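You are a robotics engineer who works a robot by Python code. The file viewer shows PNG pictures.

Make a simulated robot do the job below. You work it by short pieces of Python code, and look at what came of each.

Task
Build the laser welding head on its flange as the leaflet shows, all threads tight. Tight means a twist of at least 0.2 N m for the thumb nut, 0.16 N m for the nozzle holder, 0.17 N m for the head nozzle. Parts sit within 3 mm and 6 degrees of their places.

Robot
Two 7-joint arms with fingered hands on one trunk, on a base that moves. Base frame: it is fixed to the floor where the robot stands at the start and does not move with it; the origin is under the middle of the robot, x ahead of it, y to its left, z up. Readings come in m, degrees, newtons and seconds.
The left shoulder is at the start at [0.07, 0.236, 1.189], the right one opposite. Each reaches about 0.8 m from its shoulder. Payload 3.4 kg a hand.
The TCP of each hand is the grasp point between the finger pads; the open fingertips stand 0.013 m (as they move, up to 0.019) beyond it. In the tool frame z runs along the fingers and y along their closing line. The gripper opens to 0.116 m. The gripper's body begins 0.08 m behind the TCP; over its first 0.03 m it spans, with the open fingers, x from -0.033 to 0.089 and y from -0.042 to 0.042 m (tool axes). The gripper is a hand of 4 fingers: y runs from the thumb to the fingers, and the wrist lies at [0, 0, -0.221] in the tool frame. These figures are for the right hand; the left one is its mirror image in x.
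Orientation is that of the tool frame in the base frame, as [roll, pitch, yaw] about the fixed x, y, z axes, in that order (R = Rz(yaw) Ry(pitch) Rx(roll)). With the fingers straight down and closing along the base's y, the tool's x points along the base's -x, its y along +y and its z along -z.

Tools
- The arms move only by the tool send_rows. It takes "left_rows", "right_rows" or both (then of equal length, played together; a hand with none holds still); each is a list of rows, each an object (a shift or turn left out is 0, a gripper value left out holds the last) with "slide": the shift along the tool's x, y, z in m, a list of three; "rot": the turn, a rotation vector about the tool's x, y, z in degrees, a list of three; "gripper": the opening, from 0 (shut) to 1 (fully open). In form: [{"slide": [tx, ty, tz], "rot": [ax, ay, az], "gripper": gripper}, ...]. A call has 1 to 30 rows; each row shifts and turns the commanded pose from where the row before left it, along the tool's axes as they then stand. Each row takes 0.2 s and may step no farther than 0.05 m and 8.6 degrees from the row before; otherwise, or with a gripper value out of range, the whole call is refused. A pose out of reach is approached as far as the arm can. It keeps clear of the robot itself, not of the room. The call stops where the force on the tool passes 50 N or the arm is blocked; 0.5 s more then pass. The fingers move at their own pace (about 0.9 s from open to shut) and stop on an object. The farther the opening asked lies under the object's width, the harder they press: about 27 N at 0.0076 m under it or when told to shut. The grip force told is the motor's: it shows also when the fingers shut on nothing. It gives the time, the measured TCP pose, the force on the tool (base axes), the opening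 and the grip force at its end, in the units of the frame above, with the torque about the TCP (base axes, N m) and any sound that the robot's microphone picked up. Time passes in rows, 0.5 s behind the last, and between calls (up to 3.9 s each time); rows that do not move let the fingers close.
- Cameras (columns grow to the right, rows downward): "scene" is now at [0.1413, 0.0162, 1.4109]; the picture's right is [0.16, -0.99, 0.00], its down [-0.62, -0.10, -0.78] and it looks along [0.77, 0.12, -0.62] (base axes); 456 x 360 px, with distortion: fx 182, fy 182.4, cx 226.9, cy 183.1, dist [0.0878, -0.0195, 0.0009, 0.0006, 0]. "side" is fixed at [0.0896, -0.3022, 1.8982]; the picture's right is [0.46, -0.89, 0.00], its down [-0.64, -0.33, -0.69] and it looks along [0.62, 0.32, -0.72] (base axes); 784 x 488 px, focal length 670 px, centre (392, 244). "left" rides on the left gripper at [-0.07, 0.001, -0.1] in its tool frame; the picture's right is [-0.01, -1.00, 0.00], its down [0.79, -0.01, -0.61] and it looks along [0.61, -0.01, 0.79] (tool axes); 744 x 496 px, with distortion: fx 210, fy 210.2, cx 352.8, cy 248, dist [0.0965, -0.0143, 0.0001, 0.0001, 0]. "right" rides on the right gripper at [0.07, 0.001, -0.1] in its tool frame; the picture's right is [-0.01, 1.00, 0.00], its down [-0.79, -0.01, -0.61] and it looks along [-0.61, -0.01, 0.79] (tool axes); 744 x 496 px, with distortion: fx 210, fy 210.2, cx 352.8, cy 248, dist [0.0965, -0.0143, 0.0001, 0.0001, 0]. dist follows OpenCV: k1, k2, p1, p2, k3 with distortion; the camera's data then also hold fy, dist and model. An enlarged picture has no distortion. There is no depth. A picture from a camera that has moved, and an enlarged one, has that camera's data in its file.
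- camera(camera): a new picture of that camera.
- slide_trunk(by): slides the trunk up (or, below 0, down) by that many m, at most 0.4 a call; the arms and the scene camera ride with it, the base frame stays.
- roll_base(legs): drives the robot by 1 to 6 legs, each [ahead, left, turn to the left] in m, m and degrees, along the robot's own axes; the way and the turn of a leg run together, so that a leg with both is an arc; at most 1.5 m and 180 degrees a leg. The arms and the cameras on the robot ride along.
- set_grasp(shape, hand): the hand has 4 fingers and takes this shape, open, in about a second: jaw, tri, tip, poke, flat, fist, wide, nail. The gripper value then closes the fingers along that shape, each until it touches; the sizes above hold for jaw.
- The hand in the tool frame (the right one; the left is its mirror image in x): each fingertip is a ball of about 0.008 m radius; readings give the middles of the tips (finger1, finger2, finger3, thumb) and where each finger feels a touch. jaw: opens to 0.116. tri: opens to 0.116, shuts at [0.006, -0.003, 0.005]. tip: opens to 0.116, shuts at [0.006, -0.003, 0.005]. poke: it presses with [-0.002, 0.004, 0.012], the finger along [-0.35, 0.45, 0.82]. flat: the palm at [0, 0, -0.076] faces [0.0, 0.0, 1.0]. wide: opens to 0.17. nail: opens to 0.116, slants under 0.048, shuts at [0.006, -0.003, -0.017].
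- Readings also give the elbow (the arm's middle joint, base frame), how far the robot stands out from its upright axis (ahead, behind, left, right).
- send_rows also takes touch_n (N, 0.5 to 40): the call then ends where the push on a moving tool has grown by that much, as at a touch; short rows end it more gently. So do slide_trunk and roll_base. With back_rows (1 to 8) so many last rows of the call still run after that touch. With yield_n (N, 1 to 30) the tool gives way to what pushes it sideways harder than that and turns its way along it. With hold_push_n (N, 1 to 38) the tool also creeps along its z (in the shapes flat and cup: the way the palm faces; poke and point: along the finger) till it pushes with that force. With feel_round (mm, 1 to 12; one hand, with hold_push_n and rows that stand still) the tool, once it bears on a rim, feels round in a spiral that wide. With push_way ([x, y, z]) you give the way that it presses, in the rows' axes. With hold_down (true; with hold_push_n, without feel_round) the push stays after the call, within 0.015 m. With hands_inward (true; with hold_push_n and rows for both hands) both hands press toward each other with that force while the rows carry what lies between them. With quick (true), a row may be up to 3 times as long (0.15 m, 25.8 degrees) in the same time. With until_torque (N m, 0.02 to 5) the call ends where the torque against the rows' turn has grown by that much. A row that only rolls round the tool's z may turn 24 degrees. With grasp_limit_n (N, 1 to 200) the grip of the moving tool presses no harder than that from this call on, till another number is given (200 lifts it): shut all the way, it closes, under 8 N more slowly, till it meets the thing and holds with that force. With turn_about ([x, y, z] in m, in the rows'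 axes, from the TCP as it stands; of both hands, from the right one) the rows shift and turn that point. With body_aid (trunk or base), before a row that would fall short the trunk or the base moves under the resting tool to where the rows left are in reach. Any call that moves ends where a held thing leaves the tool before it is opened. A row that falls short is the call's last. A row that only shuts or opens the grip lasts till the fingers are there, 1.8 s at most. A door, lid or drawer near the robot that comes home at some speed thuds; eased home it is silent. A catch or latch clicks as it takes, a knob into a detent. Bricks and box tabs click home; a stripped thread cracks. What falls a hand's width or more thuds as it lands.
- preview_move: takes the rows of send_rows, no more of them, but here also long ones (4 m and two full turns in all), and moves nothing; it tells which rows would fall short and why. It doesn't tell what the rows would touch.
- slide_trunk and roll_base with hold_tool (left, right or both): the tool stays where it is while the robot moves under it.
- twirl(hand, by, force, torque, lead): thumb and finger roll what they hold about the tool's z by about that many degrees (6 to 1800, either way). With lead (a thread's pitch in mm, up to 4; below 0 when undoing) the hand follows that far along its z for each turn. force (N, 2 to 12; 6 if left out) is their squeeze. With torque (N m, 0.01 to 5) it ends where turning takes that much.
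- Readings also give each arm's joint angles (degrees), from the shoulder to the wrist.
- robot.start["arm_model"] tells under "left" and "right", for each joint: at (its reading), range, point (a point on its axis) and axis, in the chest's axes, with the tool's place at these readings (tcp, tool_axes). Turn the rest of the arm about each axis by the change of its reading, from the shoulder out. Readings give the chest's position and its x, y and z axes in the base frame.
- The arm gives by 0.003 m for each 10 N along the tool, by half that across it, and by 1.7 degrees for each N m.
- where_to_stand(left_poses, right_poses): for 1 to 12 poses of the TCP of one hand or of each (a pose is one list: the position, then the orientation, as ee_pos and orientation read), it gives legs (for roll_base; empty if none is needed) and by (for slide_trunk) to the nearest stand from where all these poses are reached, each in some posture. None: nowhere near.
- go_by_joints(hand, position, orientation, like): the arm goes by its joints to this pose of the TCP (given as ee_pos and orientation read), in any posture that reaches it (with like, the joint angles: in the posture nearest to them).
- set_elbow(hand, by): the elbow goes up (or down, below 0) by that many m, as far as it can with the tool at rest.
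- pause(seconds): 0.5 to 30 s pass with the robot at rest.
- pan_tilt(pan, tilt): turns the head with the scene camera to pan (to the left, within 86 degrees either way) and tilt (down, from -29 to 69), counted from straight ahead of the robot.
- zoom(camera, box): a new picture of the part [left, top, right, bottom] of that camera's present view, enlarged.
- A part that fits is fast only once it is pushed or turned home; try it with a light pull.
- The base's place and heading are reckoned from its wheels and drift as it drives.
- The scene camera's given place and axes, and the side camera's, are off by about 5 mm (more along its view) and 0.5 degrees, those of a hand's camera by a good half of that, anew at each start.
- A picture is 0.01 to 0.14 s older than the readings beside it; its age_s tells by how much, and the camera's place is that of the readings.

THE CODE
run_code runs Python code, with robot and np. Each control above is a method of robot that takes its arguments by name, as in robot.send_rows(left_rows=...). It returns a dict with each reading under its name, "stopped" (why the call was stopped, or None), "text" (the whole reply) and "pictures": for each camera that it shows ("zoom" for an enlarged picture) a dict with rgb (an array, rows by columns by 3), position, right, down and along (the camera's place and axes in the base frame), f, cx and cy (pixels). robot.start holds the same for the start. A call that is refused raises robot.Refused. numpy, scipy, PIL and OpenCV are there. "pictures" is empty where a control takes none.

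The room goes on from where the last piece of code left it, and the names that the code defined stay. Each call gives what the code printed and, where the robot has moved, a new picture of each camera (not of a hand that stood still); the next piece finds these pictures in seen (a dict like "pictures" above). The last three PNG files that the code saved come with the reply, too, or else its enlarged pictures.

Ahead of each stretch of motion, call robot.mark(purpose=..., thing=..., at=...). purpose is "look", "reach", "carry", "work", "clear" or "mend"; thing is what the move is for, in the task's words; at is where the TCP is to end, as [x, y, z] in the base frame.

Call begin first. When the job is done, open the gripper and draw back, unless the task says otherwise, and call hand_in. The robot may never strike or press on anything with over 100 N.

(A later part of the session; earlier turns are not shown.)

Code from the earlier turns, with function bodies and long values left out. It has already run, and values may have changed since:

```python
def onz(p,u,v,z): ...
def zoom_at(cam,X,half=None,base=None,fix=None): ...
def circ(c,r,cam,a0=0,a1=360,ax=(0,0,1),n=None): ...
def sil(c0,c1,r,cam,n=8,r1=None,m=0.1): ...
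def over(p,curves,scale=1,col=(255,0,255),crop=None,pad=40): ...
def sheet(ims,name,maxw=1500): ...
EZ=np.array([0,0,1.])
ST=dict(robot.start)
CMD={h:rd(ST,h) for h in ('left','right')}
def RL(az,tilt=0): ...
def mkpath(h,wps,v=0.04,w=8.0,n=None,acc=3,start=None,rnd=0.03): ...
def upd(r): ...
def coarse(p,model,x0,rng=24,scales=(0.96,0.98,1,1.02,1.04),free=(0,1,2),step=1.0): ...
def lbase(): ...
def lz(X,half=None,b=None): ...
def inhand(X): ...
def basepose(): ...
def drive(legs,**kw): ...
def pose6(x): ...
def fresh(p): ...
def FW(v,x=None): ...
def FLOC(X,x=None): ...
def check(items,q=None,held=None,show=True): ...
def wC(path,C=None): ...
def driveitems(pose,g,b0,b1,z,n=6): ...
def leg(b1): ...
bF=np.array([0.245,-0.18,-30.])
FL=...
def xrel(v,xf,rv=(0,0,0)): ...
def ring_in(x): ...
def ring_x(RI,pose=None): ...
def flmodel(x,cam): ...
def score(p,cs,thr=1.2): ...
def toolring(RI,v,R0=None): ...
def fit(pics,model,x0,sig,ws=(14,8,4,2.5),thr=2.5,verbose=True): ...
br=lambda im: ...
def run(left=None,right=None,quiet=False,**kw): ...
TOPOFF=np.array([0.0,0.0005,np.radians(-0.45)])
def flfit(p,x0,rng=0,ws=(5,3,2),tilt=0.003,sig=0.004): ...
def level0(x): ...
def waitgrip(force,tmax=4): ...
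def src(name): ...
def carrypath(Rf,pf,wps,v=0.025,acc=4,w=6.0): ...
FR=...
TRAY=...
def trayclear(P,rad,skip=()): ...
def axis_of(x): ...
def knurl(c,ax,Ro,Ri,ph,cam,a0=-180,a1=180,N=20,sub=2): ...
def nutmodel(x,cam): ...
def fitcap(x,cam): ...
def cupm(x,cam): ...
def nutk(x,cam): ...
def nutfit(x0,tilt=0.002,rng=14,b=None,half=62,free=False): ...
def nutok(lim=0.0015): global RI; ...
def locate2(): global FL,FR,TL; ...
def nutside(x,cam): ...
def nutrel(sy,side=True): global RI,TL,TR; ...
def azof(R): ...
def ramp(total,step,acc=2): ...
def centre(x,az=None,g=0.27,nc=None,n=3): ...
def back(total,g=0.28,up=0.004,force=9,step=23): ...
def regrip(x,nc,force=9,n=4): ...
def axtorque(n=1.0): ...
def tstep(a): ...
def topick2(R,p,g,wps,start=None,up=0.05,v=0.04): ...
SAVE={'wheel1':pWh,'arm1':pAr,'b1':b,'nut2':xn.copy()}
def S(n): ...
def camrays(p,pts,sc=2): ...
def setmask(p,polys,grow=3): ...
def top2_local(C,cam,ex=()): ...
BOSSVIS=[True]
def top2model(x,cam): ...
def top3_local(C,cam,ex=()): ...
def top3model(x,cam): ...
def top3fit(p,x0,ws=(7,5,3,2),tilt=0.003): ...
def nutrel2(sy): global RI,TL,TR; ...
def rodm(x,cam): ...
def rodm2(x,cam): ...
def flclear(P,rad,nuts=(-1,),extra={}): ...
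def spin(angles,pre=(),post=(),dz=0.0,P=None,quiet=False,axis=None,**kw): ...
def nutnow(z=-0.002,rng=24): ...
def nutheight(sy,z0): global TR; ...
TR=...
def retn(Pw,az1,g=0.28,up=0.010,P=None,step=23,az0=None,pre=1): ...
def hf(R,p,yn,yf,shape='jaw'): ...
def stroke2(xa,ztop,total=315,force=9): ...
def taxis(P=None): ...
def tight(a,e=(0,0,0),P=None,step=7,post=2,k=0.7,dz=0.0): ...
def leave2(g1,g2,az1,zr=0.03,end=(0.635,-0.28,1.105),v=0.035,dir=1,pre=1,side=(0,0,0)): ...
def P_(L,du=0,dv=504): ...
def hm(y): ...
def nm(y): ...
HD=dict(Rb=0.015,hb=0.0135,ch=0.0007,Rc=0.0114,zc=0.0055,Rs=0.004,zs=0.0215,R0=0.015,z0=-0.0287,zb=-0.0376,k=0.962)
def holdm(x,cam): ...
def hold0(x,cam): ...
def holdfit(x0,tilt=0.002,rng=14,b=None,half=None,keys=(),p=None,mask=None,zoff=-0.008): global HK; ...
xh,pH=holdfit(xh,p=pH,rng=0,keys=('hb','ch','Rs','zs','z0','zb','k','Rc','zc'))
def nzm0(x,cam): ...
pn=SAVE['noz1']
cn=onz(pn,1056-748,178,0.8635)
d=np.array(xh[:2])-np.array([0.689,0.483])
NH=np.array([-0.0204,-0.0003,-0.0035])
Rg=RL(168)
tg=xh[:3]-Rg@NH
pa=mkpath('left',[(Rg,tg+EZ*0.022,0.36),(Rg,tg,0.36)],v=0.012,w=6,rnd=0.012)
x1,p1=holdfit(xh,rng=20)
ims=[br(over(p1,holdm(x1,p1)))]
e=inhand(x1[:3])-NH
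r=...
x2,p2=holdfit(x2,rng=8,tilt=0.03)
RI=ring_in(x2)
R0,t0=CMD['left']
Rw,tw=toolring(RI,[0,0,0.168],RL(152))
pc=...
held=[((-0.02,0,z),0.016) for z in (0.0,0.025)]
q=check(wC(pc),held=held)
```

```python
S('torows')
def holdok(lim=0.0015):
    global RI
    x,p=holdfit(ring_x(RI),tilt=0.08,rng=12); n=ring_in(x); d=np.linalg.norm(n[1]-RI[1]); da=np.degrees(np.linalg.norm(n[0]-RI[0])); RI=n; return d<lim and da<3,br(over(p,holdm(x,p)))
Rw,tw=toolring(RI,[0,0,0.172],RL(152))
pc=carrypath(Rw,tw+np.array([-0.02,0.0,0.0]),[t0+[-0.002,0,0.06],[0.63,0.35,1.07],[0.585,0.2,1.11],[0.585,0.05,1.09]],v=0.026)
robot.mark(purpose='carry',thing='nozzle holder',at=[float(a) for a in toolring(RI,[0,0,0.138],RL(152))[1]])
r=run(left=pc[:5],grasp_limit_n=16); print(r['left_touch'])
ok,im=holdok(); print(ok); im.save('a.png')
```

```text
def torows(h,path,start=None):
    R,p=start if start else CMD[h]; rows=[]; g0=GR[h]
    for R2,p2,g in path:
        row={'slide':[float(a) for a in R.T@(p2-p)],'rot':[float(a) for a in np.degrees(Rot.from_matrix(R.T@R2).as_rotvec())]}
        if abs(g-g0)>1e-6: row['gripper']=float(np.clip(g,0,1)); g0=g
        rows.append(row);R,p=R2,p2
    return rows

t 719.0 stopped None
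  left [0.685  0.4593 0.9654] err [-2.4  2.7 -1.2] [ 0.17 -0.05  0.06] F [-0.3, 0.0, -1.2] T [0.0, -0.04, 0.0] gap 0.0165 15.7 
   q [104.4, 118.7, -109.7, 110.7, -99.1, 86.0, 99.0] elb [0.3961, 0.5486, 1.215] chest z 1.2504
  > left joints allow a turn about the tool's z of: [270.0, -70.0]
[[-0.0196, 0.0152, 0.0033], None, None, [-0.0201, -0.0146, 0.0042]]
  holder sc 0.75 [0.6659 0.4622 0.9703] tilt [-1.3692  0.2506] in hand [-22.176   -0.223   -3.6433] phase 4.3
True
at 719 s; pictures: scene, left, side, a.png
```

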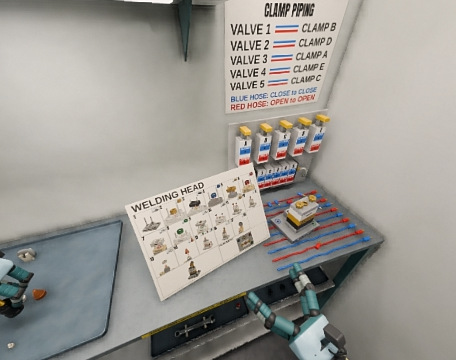

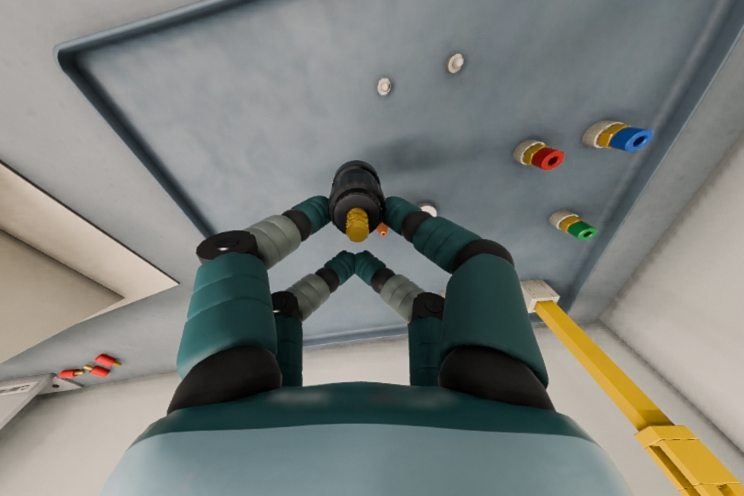

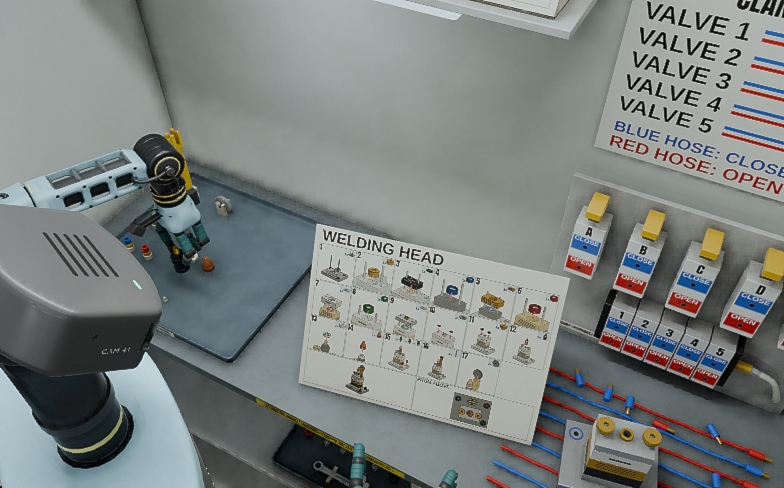

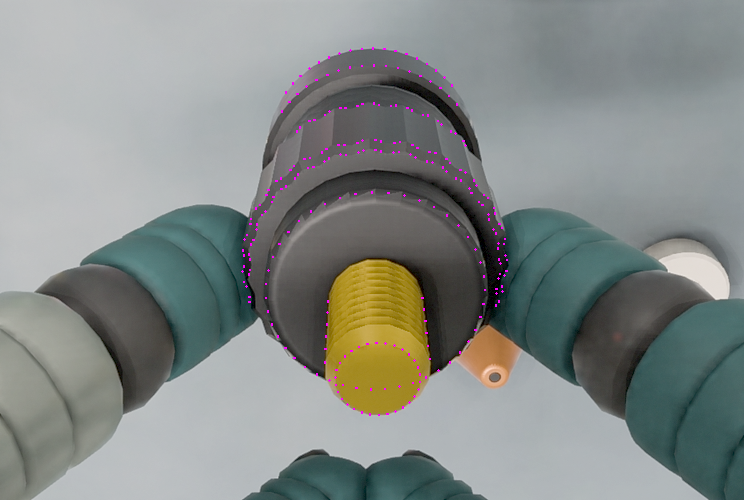

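```python
r=robot.pause(seconds=0.5); upd(r)
ok,im=holdok(0.0003); ims=[im]; print(ok)
if ok:
    r=run(left=pc[5:17]); ok,im=holdok(0.0006); ims.append(im); print(ok)
if ok:
    r=run(left=pc[17:]); ok,im=holdok(0.0008); ims.append(im); print(ok)
if ok:
    r=drive([leg(bF)]); ok,im=holdok(); ims.append(im)
sheet(ims,'a.png')
```

```text
holder sc 0.76 [0.6658 0.4622 0.9704] tilt [-1.4279  0.2658] in hand [-22.24    -0.2156  -3.7657] phase 4.0
True
t 722.5 stopped None
  left [0.5893 0.2215 1.1056] err [-1.7  2.6  1.1] [ 0.11 -0.22 -0.1 ] F [0.6, 0.1, -0.2] T [0.02, 0.0, 0.0] gap 0.0166 15.8 
   q [107.1, 91.3, -89.0, 140.9, -75.7, 101.6, 150.1] elb [0.515, 0.5057, 1.259] chest z 1.2528
  > left joints allow a turn about the tool's z of: [320.0, -20.0]
  holder sc 0.80 [0.5697 0.2271 1.1084] tilt [-1.6966  1.0836] in hand [-22.8752  -0.2479  -3.6993] phase 12.2
False
at 722 s; pictures: scene, left, side, a.png
```

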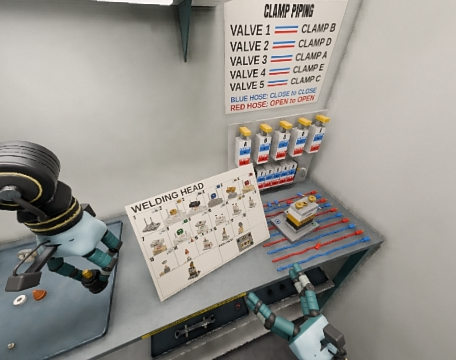

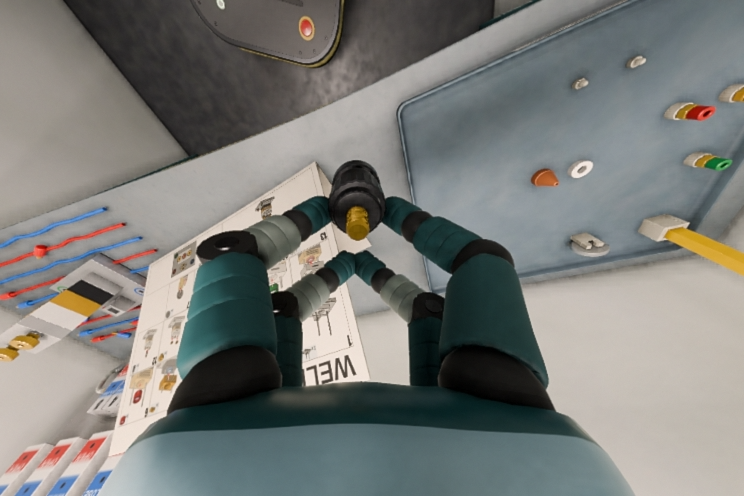

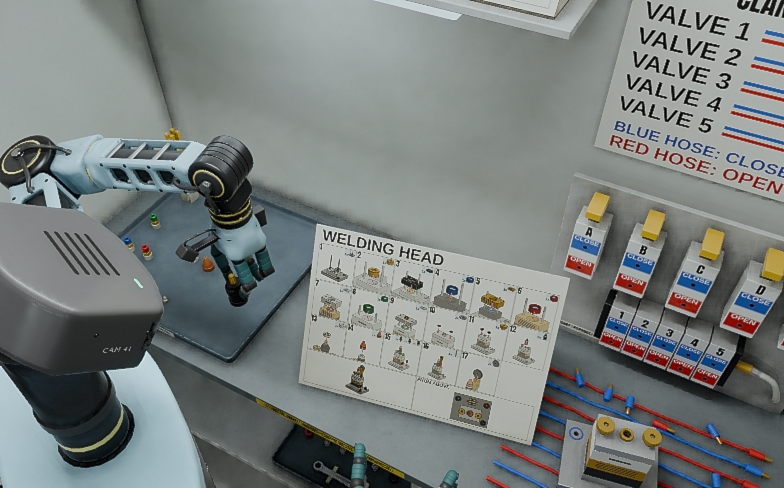

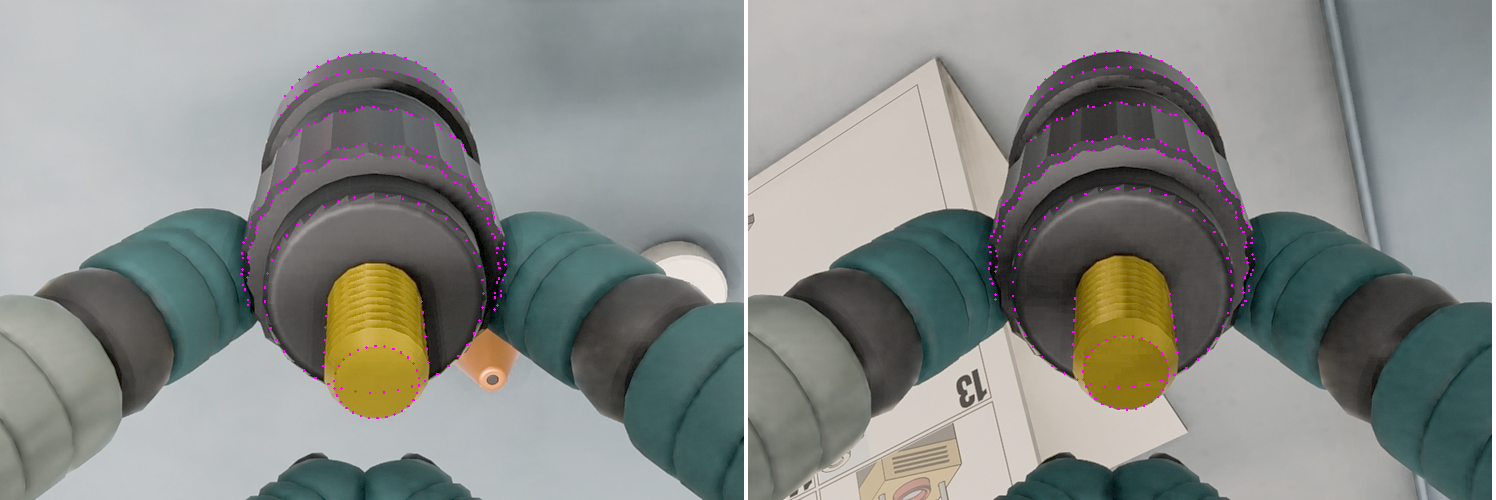

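```python
Rw,tw=toolring(RI,[0,0,0.172],RL(150))
pc2=carrypath(Rw,tw+np.array([-0.02,0.0,0.0]),[[0.585,0.06,1.09]],v=0.026)
q=check(wC(pc2),held=held)
r=run(left=pc2[:5],grasp_limit_n=6.5); print(r['left_touch']); ok,im=holdok(0.0006); ims=[im]; print(ok)
r=robot.pause(seconds=0.5); upd(r); print(r['left_gripper_force']); ok,im=holdok(0.0002); ims.append(im); print(ok)
sheet(ims,'a.png')
```

```text
n 17 ik err 0.0 dq 6 qmin [ 96.  16. -94.  81. -81.  90. 150.] qmax [106.  89. -90. 139. -76. 101. 165.] end [ 96.  16. -94.  81. -81.  90. 154.] 
   {}
t 724.8 stopped None
  left [0.5851 0.1385 1.0956] err [-2.7  3.  -1.3] [ 0.24 -0.05 -0.21] F [0.3, 0.2, -1.0] T [-0.01, -0.03, 0.03] gap 0.0167 6.3 
   q [108.6, 70.5, -94.4, 134.7, -75.6, 95.2, 161.3] elb [0.5805, 0.443, 1.2852] chest z 1.2481
  > left joints allow a turn about the tool's z of: [330.0, -10.0]
[[-0.0202, 0.0139, 0.004], None, None, [-0.0205, -0.0152, 0.0036]]
  holder sc 0.82 [0.5669 0.1447 1.1007] tilt [-1.9289  1.154 ] in hand [-22.9214  -0.4168  -3.4219] phase 9.9
True
6.9
  holder sc 0.82 [0.5669 0.1447 1.1007] tilt [-1.913   1.1711] in hand [-22.9287  -0.4047  -3.4309] phase 9.9
True
at 725 s; pictures: scene, left, side, a.png
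```

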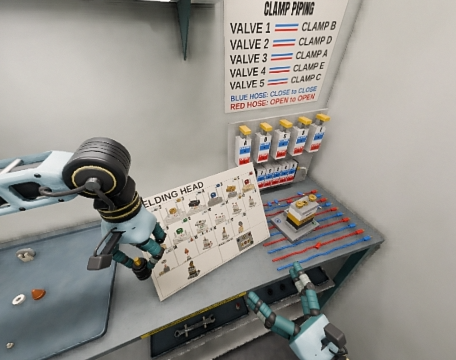

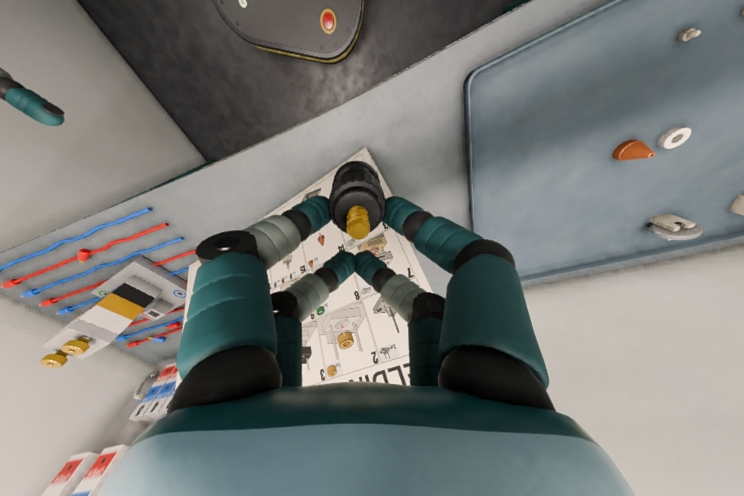

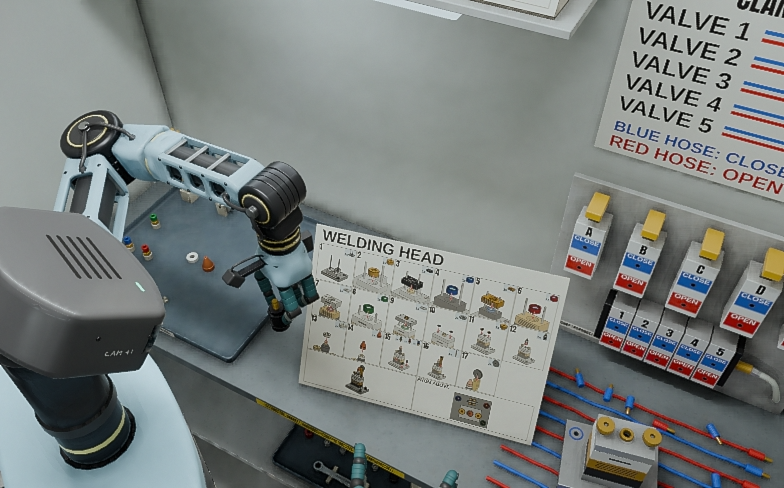

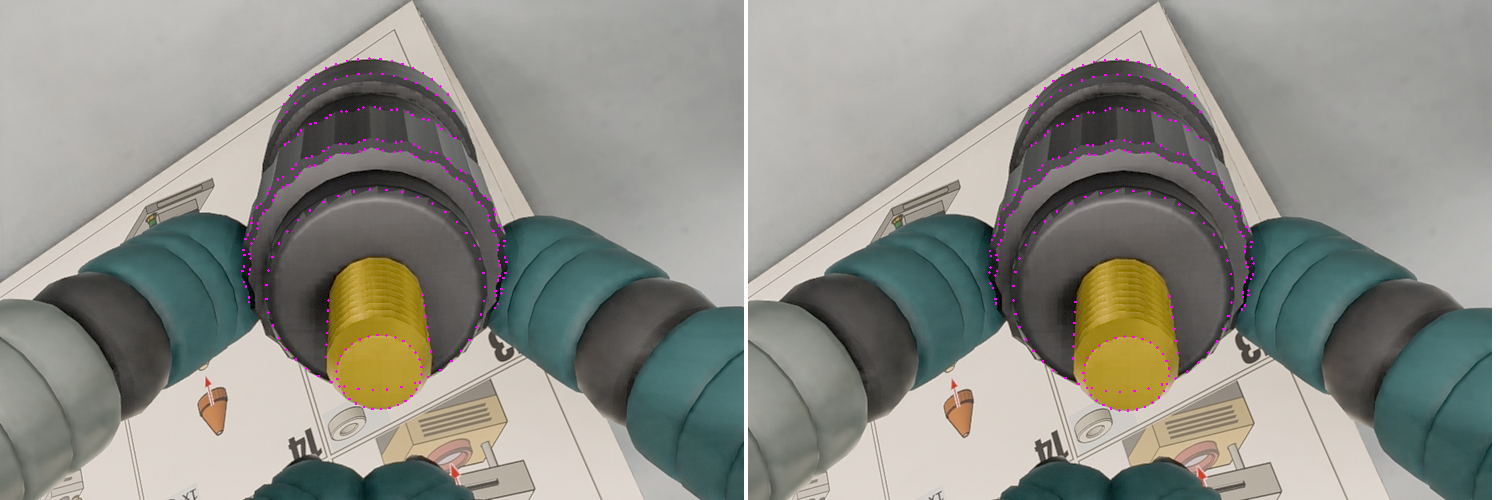

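```python
r=run(left=pc2[5:]); ok,im=holdok(0.0008); ims=[im]; print(ok)
if ok:
    r=drive([leg(bF)]); ok,im=holdok(); ims=[im]
    pR=zoom_at('right',FW([0,0,0.047],FR),half=90); FR=flfit(pR,FR,rng=30)
    dLR=np.array([-0.003,-0.004,-0.001,0,0,0]); x0=level0(FR[:6]+dLR); BOSSVIS[0]=True
    b=lbase(); pL=lz(FW([0,0,0.08],x0),half=130,b=b)
    ims+=[over(pR,flmodel(FR,pR)),over(pL,top3model(x0,fresh(pL)))]
sheet(ims,'a.png')
```

```text
t 729.0 stopped None
  left [ 0.6157 -0.1061  1.0551] err [-3.2  2.9 -0.9] [ 0.2  -0.15 -0.01] F [-0.3, 0.0, -0.6] T [-0.05, 0.0, 0.0] gap 0.0167 7.2 
   q [98.1, 17.2, -95.5, 83.1, -80.0, 89.0, 155.1] elb [0.6215, 0.1963, 1.2828] chest z 1.2484
  > left joints allow a turn about the tool's z of: [320.0, -20.0]
  holder sc 0.35 [ 0.5998 -0.0976  1.0588] tilt [-0.7958  0.5664] in hand [-22.4176  -0.5247  -1.8438] phase 11.8
False
at 729 s; pictures: scene, left, side, a.png
```

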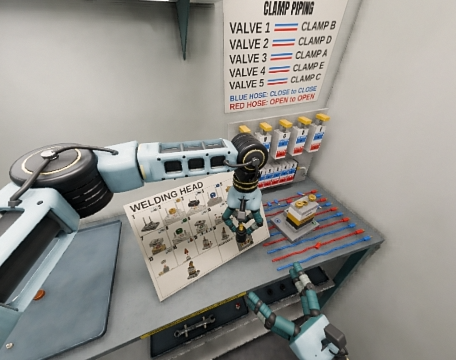

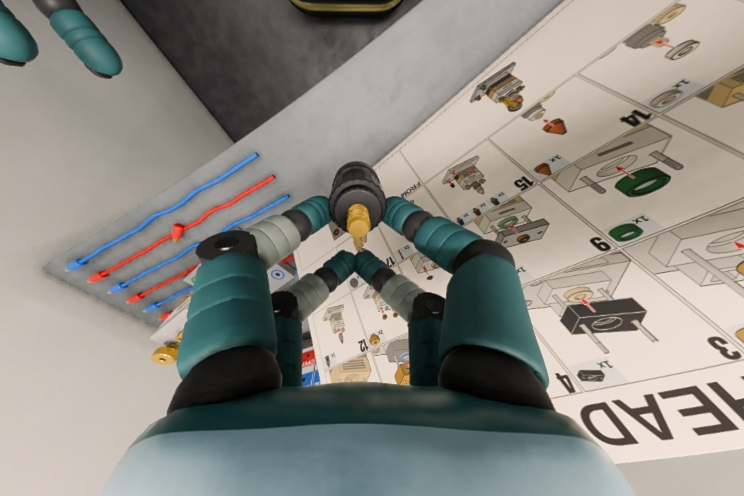

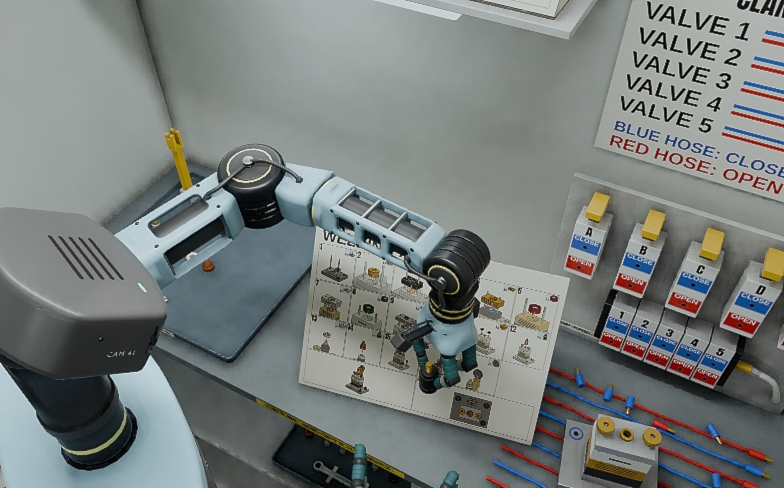

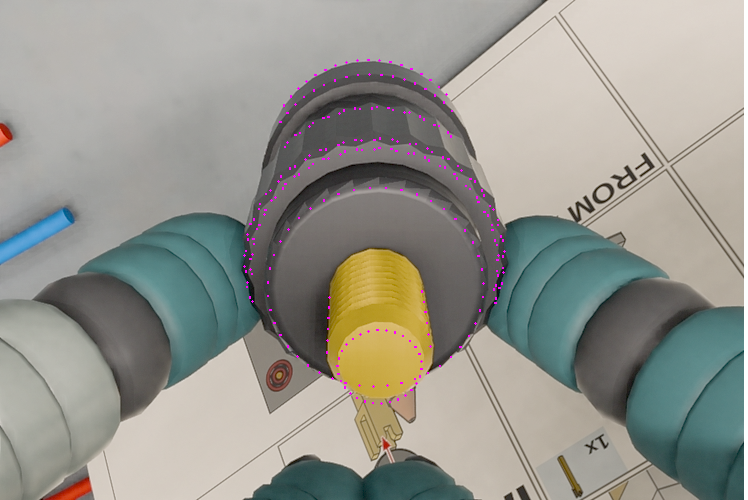

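```python
def holdfit2(x0,b=None,mask=None):
    b=b or lbase(); x0=np.array(x0[:9]); p=lz(x0[:3]+EZ*-0.008,half=62*0.145/np.linalg.norm(x0[:3]-b['position']),b=b); R=CMD['left'][0]; best=None
    for tx in (-3,-1.5,0,1.5,3):
        x=x0.copy(); x[7:9]+=np.radians(tx)*R[:2,0]
        x=coarse(p,hold0,np.r_[x,0],rng=12,scales=(0.99,1,1.01)); x=fit([p],hold0,x,[.003,.003,.003,0,0,0,0,0.05,0.05,0],ws=(6,4,3),verbose=False); sc=score(p,hold0(x,p))
        if best is None or sc>best[0]: best=(sc,x)
    return holdfit(best[1],tilt=0.05,rng=0,p=p)
def holdok(lim=0.0015):
    global RI
    x,p=holdfit2(ring_x(RI)); n=ring_in(x); d=np.linalg.norm(n[1]-RI[1]); da=np.degrees(np.linalg.norm(n[0]-RI[0])); RI=n; print('  axis in hand',np.degrees(n[0][:2])); return d<lim and da<3,br(over(p,holdm(x,p)))
RI=(RI[0],np.array([-0.0232,-0.0004,-0.0033]),RI[2])
ok,im=holdok(); im.save('a.png')
```

```text
holder sc 0.85 [ 0.5989 -0.0971  1.0602] tilt [-1.9711  1.3191] in hand [-23.4784  -0.511   -3.1965] phase 2.3
  axis in hand [-4.7938 -0.2278]
at 729 s; pictures: a.png
```

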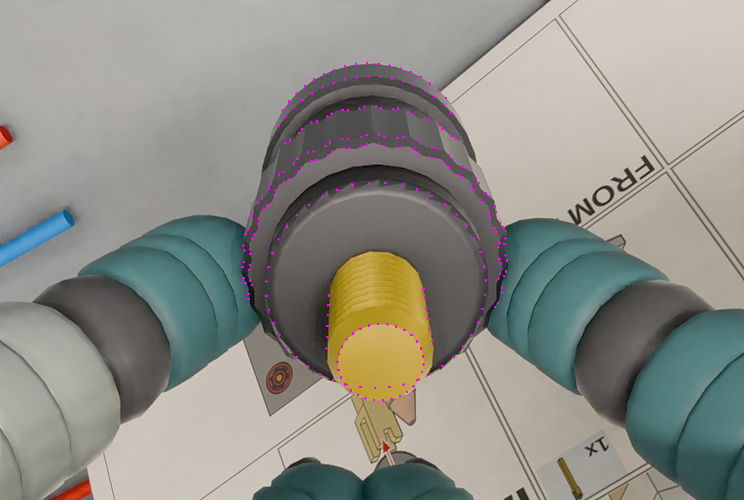

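```python
r=drive([leg(bF)]); ok,im=holdok(); ims=[im]
pR=zoom_at('right',FW([0,0,0.047],FR),half=90); FR=flfit(pR,FR,rng=30)
dLR=np.array([-0.003,-0.004,-0.001,0,0,0]); x0=level0(FR[:6]+dLR); BOSSVIS[0]=True
b=lbase(); pL=lz(FW([0,0,0.08],x0),half=130,b=b)
sheet(ims+[over(pR,flmodel(FR,pR))],'b.png')
br(over(pL,top3model(x0,fresh(pL)),scale=2)).save('a.png')
```

```text
t 731.4 stopped None
  left [ 0.6773 -0.3936  1.054 ] err [0. 0. 0.] [ 0.16 -0.02 -0.02] F [-0.6, 0.0, -1.4] T [-0.03, -0.04, -0.04] gap 0.0167 6.2 
   q [98.0, 17.1, -95.5, 82.9, -80.0, 89.0, 155.0] elb [0.682, -0.0922, 1.2811] chest z 1.2482
  base [0.2429, -0.1747, -29.4] out [0.542, 0.263, 0.352, 0.464] [0.2458, -0.1792, 1.2482] -29.54
  holder sc 0.85 [ 0.6573 -0.3816  1.0582] tilt [-2.0652  1.4002] in hand [-23.5213  -0.522   -3.2433] phase 2.1
  axis in hand [-4.9156 -0.2439]
  flange [ 680.5632 -382.5225  890.9862] [11.1627 -0.0452 -0.1907] top [0.389  0.0369] sc 0.72
at 731 s; pictures: scene, right, left, side, b.png, a.png
```

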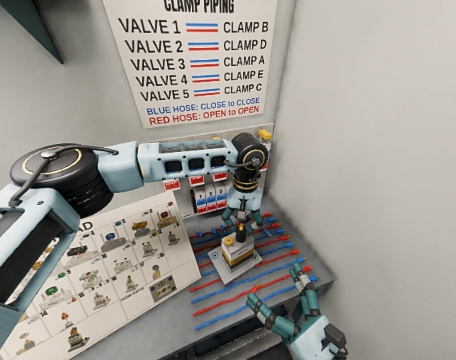

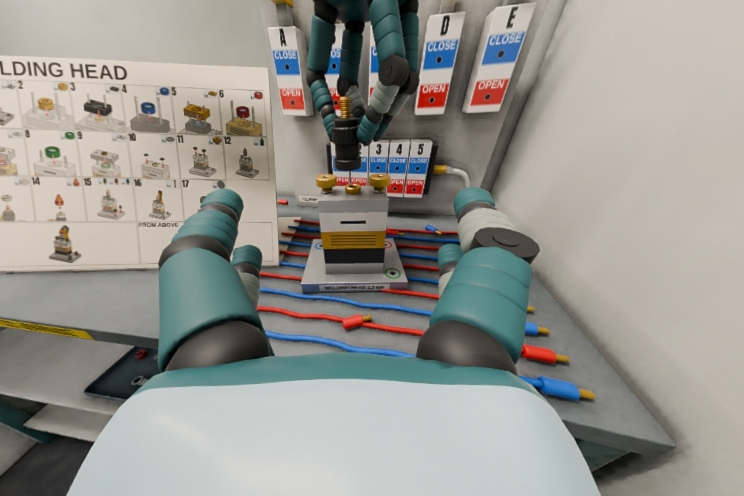

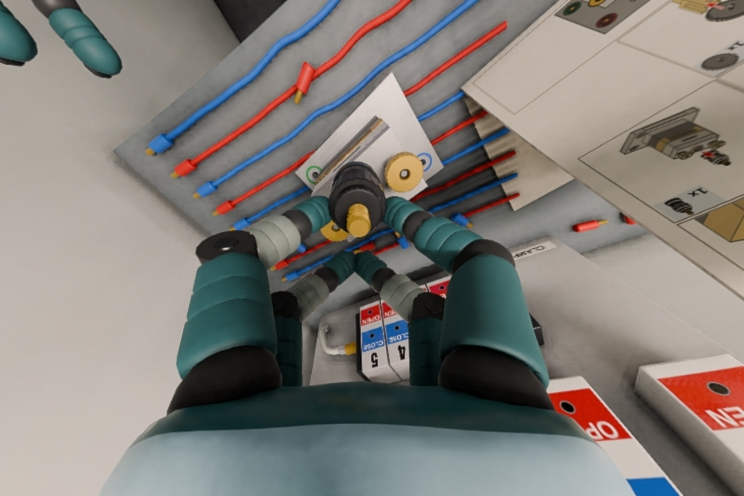

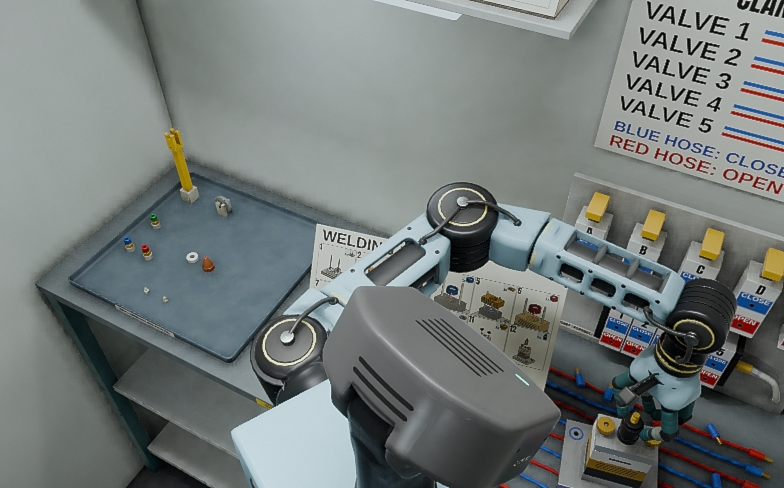

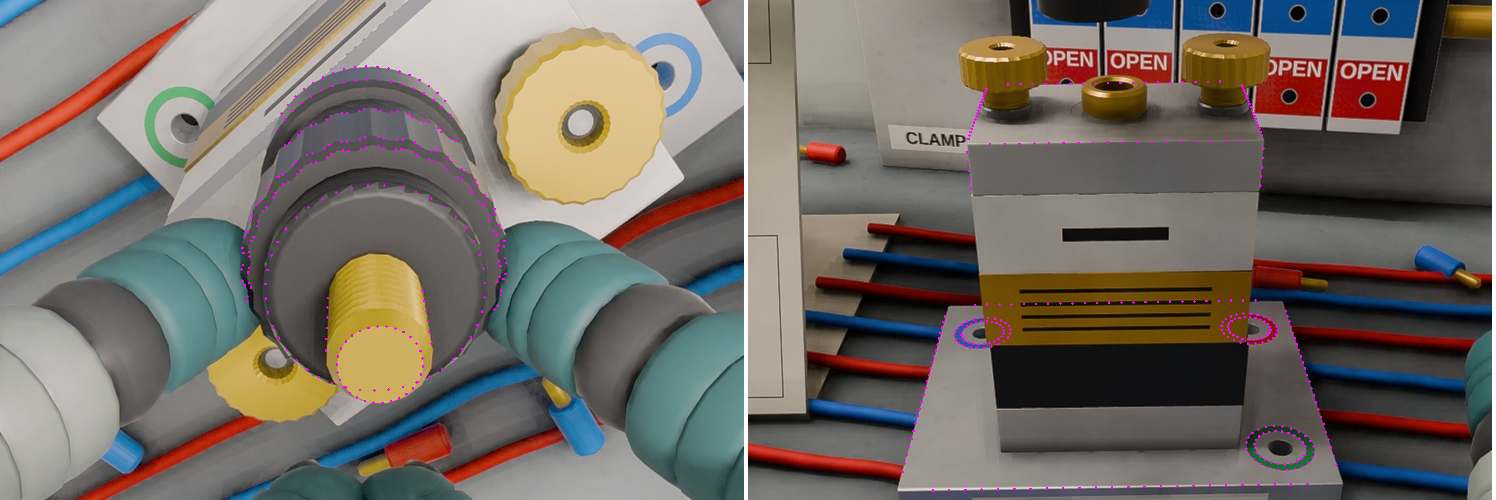

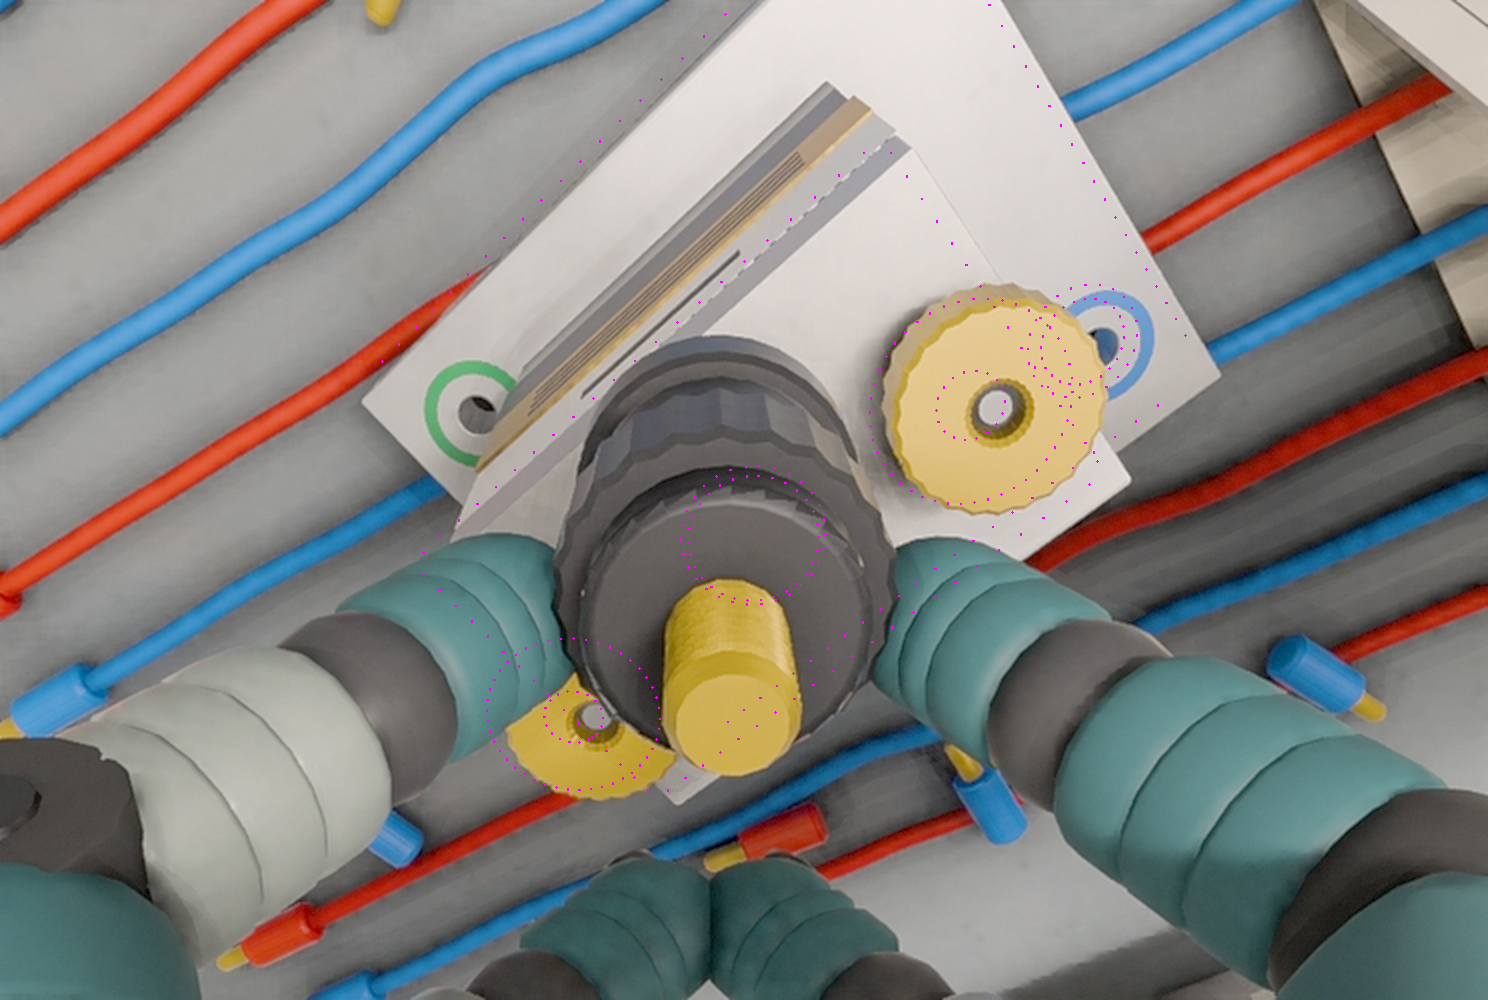

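```python
polyH=[[(-600,900),(0,735),(100,712),(180,670),(280,642),(335,600),(440,540),(500,532),(555,545),(580,440),(620,375),(700,330),(780,345),(840,400),(895,540),(950,535),(1030,565),(1110,615),(1180,655),(1270,685),(1450,785),(2100,900),(2100,1700),(1100,1700),(1100,900),(1050,810),(985,765),(875,685),(805,745),(770,775),(710,778),(665,750),(575,680),(460,765),(385,825),(200,965),(200,1700),(-600,1700)],
 [(400,1000),(520,930),(610,855),(710,868),(800,852),(900,935),(1020,1000),(1100,1700),(300,1700)]]
MASKH=[camrays(pL,P) for P in polyH]; FLSEL=[0,1,2,3,8,9]; BOSSVIS[0]=False
def top3fitc(p,x0,rng=20,**kw):
    fresh(p); x=coarse(p,top3model,np.array(x0[:6],float),rng=rng,scales=(0.99,1,1.01)); return top3fit(p,x,**kw)
setmask(pL,MASKH); TL=top3fitc(pL,x0,ws=(5,3,2)); print(TL-FR[:6])
br(over(pL,top3model(TL,pL),scale=2)).save('a.png')
```

```text
fit: inl 181/346 med 0.25 px
  top3 [ 679.8683 -384.096   891.6321] [11.0204 -0.077  -0.0956]
[-0.0007 -0.0016  0.0006 -0.0025 -0.0006  0.0017]
at 731 s; pictures: a.png
```

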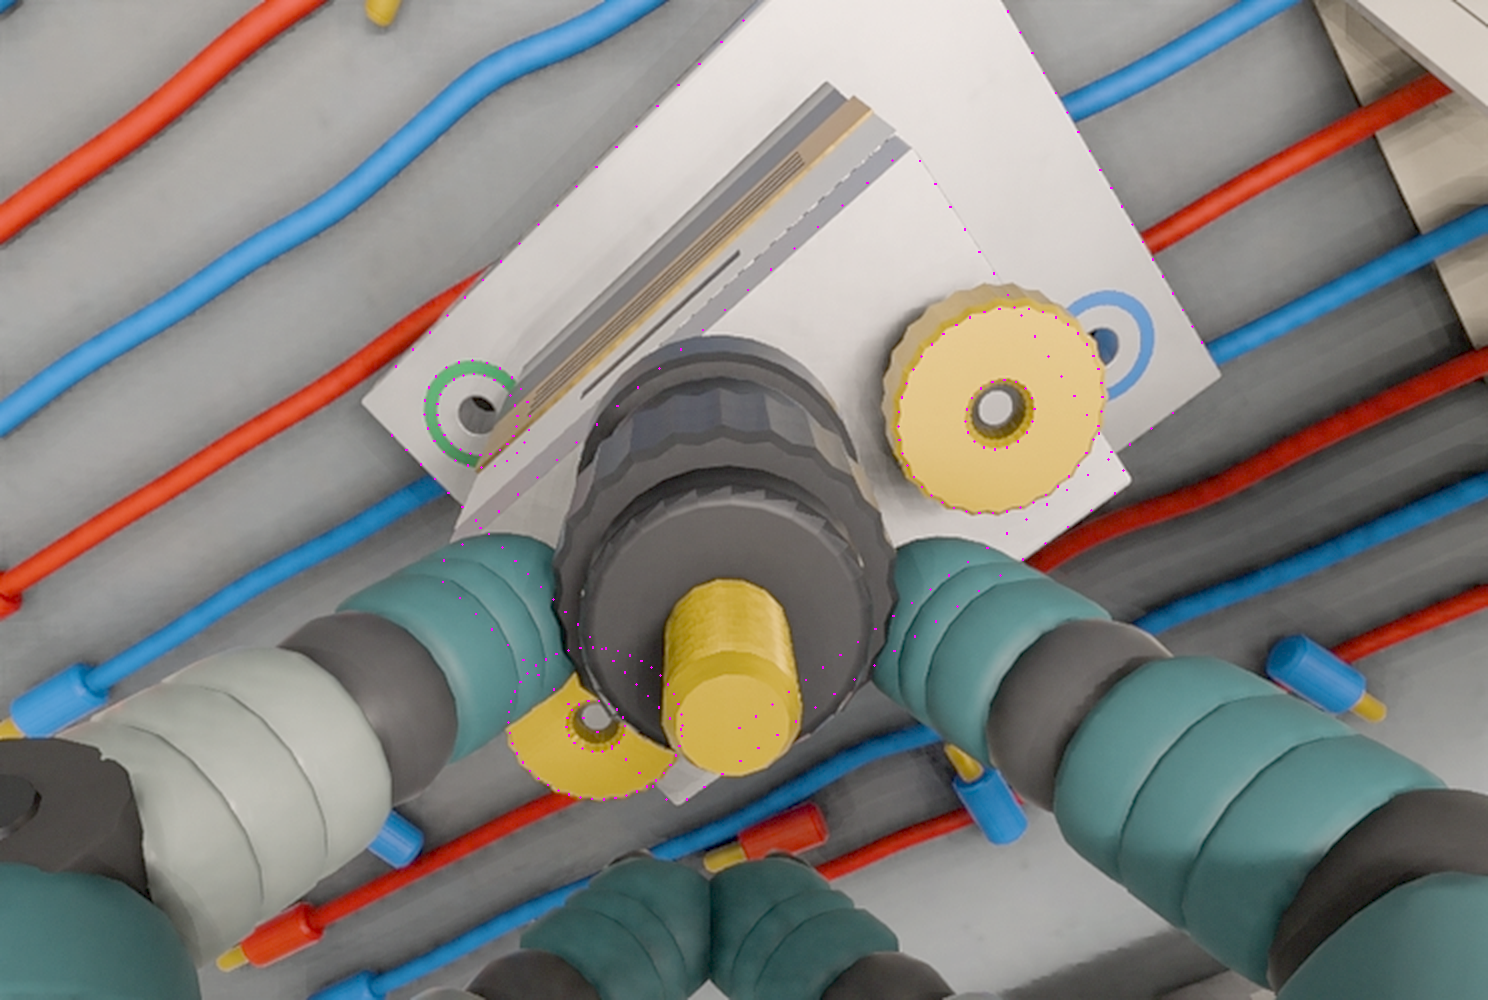

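```python
FL[:4]=TL[:4]; FL[4:]=0
R1,t1=toolring(RI,[0,0,0.1428],RL(156))
pa=mkpath('left',[(R1,t1+[0,0,0.014]),(R1,t1)],v=0.010,w=4,rnd=0.008)
q=check(wC(pa)); print([np.round(FLOC(p[1]+p[0]@(RI[1]-RI[0]*0.038))*1000,1) for p in pa])
r=run(left=pa)
def holdside(x,cam):
    D=HD; c=x[:3]; ax=axis_of(x)
    return [circ(c+ax*(D['zb']+0.0003),D['R0']-0.0003,cam,-80,80,ax),circ(c+ax*(D['z0']-0.0006),D['R0'],cam,-70,70,ax),circ(c-ax*(D['hb']-0.0004),D['Rb']-0.0005,cam,-50,50,ax),circ(c+ax*D['zs'],D['Rs'],cam,100,260,ax,n=10)]+sil(c+ax*D['zb'],c+ax*D['z0'],D['R0'],cam,n=8)+sil(c+ax*D['z0'],c-ax*D['hb'],0.0125,cam,n=8,m=0.2)
def rightTR(x0=None):
    global TR
    pR=fresh(zoom_at('right',FW([0,0,0.075],FR),half=62)); x=fit([pR],flmodel,np.r_[FR[:6],TOPOFF] if x0 is None else np.r_[x0[:6],TOPOFF],[.003,.003,.003,0.01,.002,.002,0,0,0],ws=(5,3,2),thr=2.0,verbose=False); TR=x[:6]; return pR
def holdrel():
    global TL,TR,RI
    b=lbase(); pL=lz(FW([0,0,0.08],TL),half=150,b=b); setmask(pL,MASKH); TL=top3fitc(pL,level0(TL),rng=10,ws=(4,3,2))
    xa,p=holdfit2(ring_x(RI),b=b); RI=ring_in(xa); Rf=pose6(TL)[0]; ax=Rf.T@axis_of(xa); v=FLOC(xa[:3],TL); print('L: band top',v*1000,'bottom',(v+ax*HD['zb'])*1000,'tilt',np.degrees(ax[:2]))
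    pR=fresh(zoom_at('right',FW([0,0,0.122],FR),half=52)); TR=fit([pR],top2model,FR[:6],[.003,.003,.003,0.01,.002,.002],ws=(6,4,3,2),thr=2.0); a2=pose6(TR)[0]@ax
    x=np.r_[xrel(v,TR)[:3],xa[3:7],a2[:2]/a2[2]]; x0=x.copy(); x=fit([pR],holdside,x,[0,.002,.002,0,0,0,0,0,0.02],ws=(5,3,2),thr=1.2)
    v2=FLOC(x[:3],TR); a3=pose6(TR)[0].T@axis_of(x); print('R: band top',v2*1000,'bottom',(v2+a3*HD['zb'])*1000,'tilt',np.degrees(a3[:2]))
    return xa,v,ax,v2,a3,[over(pL,top3model(TL,pL)),br(over(p,holdm(xa,p))),br(over(pR,holdside(x,pR)+top2model(TR,pR)))]
xa,v,ax,v2,a3,ims=holdrel(); sheet(ims,'a.png')
```

```text
n 7 ik err 0.0 dq 3 qmin [ 95.  16. -97.  74. -80.  88. 154.] qmax [ 98.  17. -96.  82. -79.  90. 154.] end [ 95.  16. -97.  75. -80.  88. 154.] 
   {'hand-stack': (0.011, 6)}
[array([-18.6,   5.1, 127.7]), array([-14.3,   3.9, 125.6]), array([ -8. ,   2.2, 122.6]), array([ -1.6,   0.4, 119. ]), array([ -0. ,   0. , 112.4]), array([ -0. ,  -0. , 107.2]), array([  0. ,   0. , 104.8])]
t 733.2 stopped None
  left [ 0.701  -0.3921  1.0279] err [ 0.2  1.9 -1.3] [ 0.04 -0.04 -0.02] F [-0.2, -0.2, -1.1] T [-0.03, 0.0, 0.04] gap 0.0167 6.5 
   q [95.1, 16.1, -96.8, 75.7, -79.8, 88.3, 154.4] elb [0.6806, -0.0971, 1.2695] chest z 1.2482
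  > left joints allow a turn about the tool's z of: [320.0, -20.0]
  fit: inl 172/346 med 0.29 px
  top3 [ 679.4723 -385.279   890.4759] [10.8802 -0.0091  0.1538]
  holder sc 0.82 [ 0.6798 -0.3841  1.0344] tilt [-0.1251  0.0739] in hand [-23.5507  -0.515   -3.2064] phase 7.8
L: band top [  0.195    1.0769 143.9231] bottom [  0.3696   1.0191 105.8448] tilt [-0.2627  0.087 ]
  fit: inl 158/202 med 0.50 px
  fit: inl 78/107 med 0.36 px
R: band top [  0.2837   1.5432 144.021 ] bottom [  0.431    1.3417 105.9431] tilt [-0.2217  0.3032]
at 733 s; pictures: scene, left, side, a.png
```

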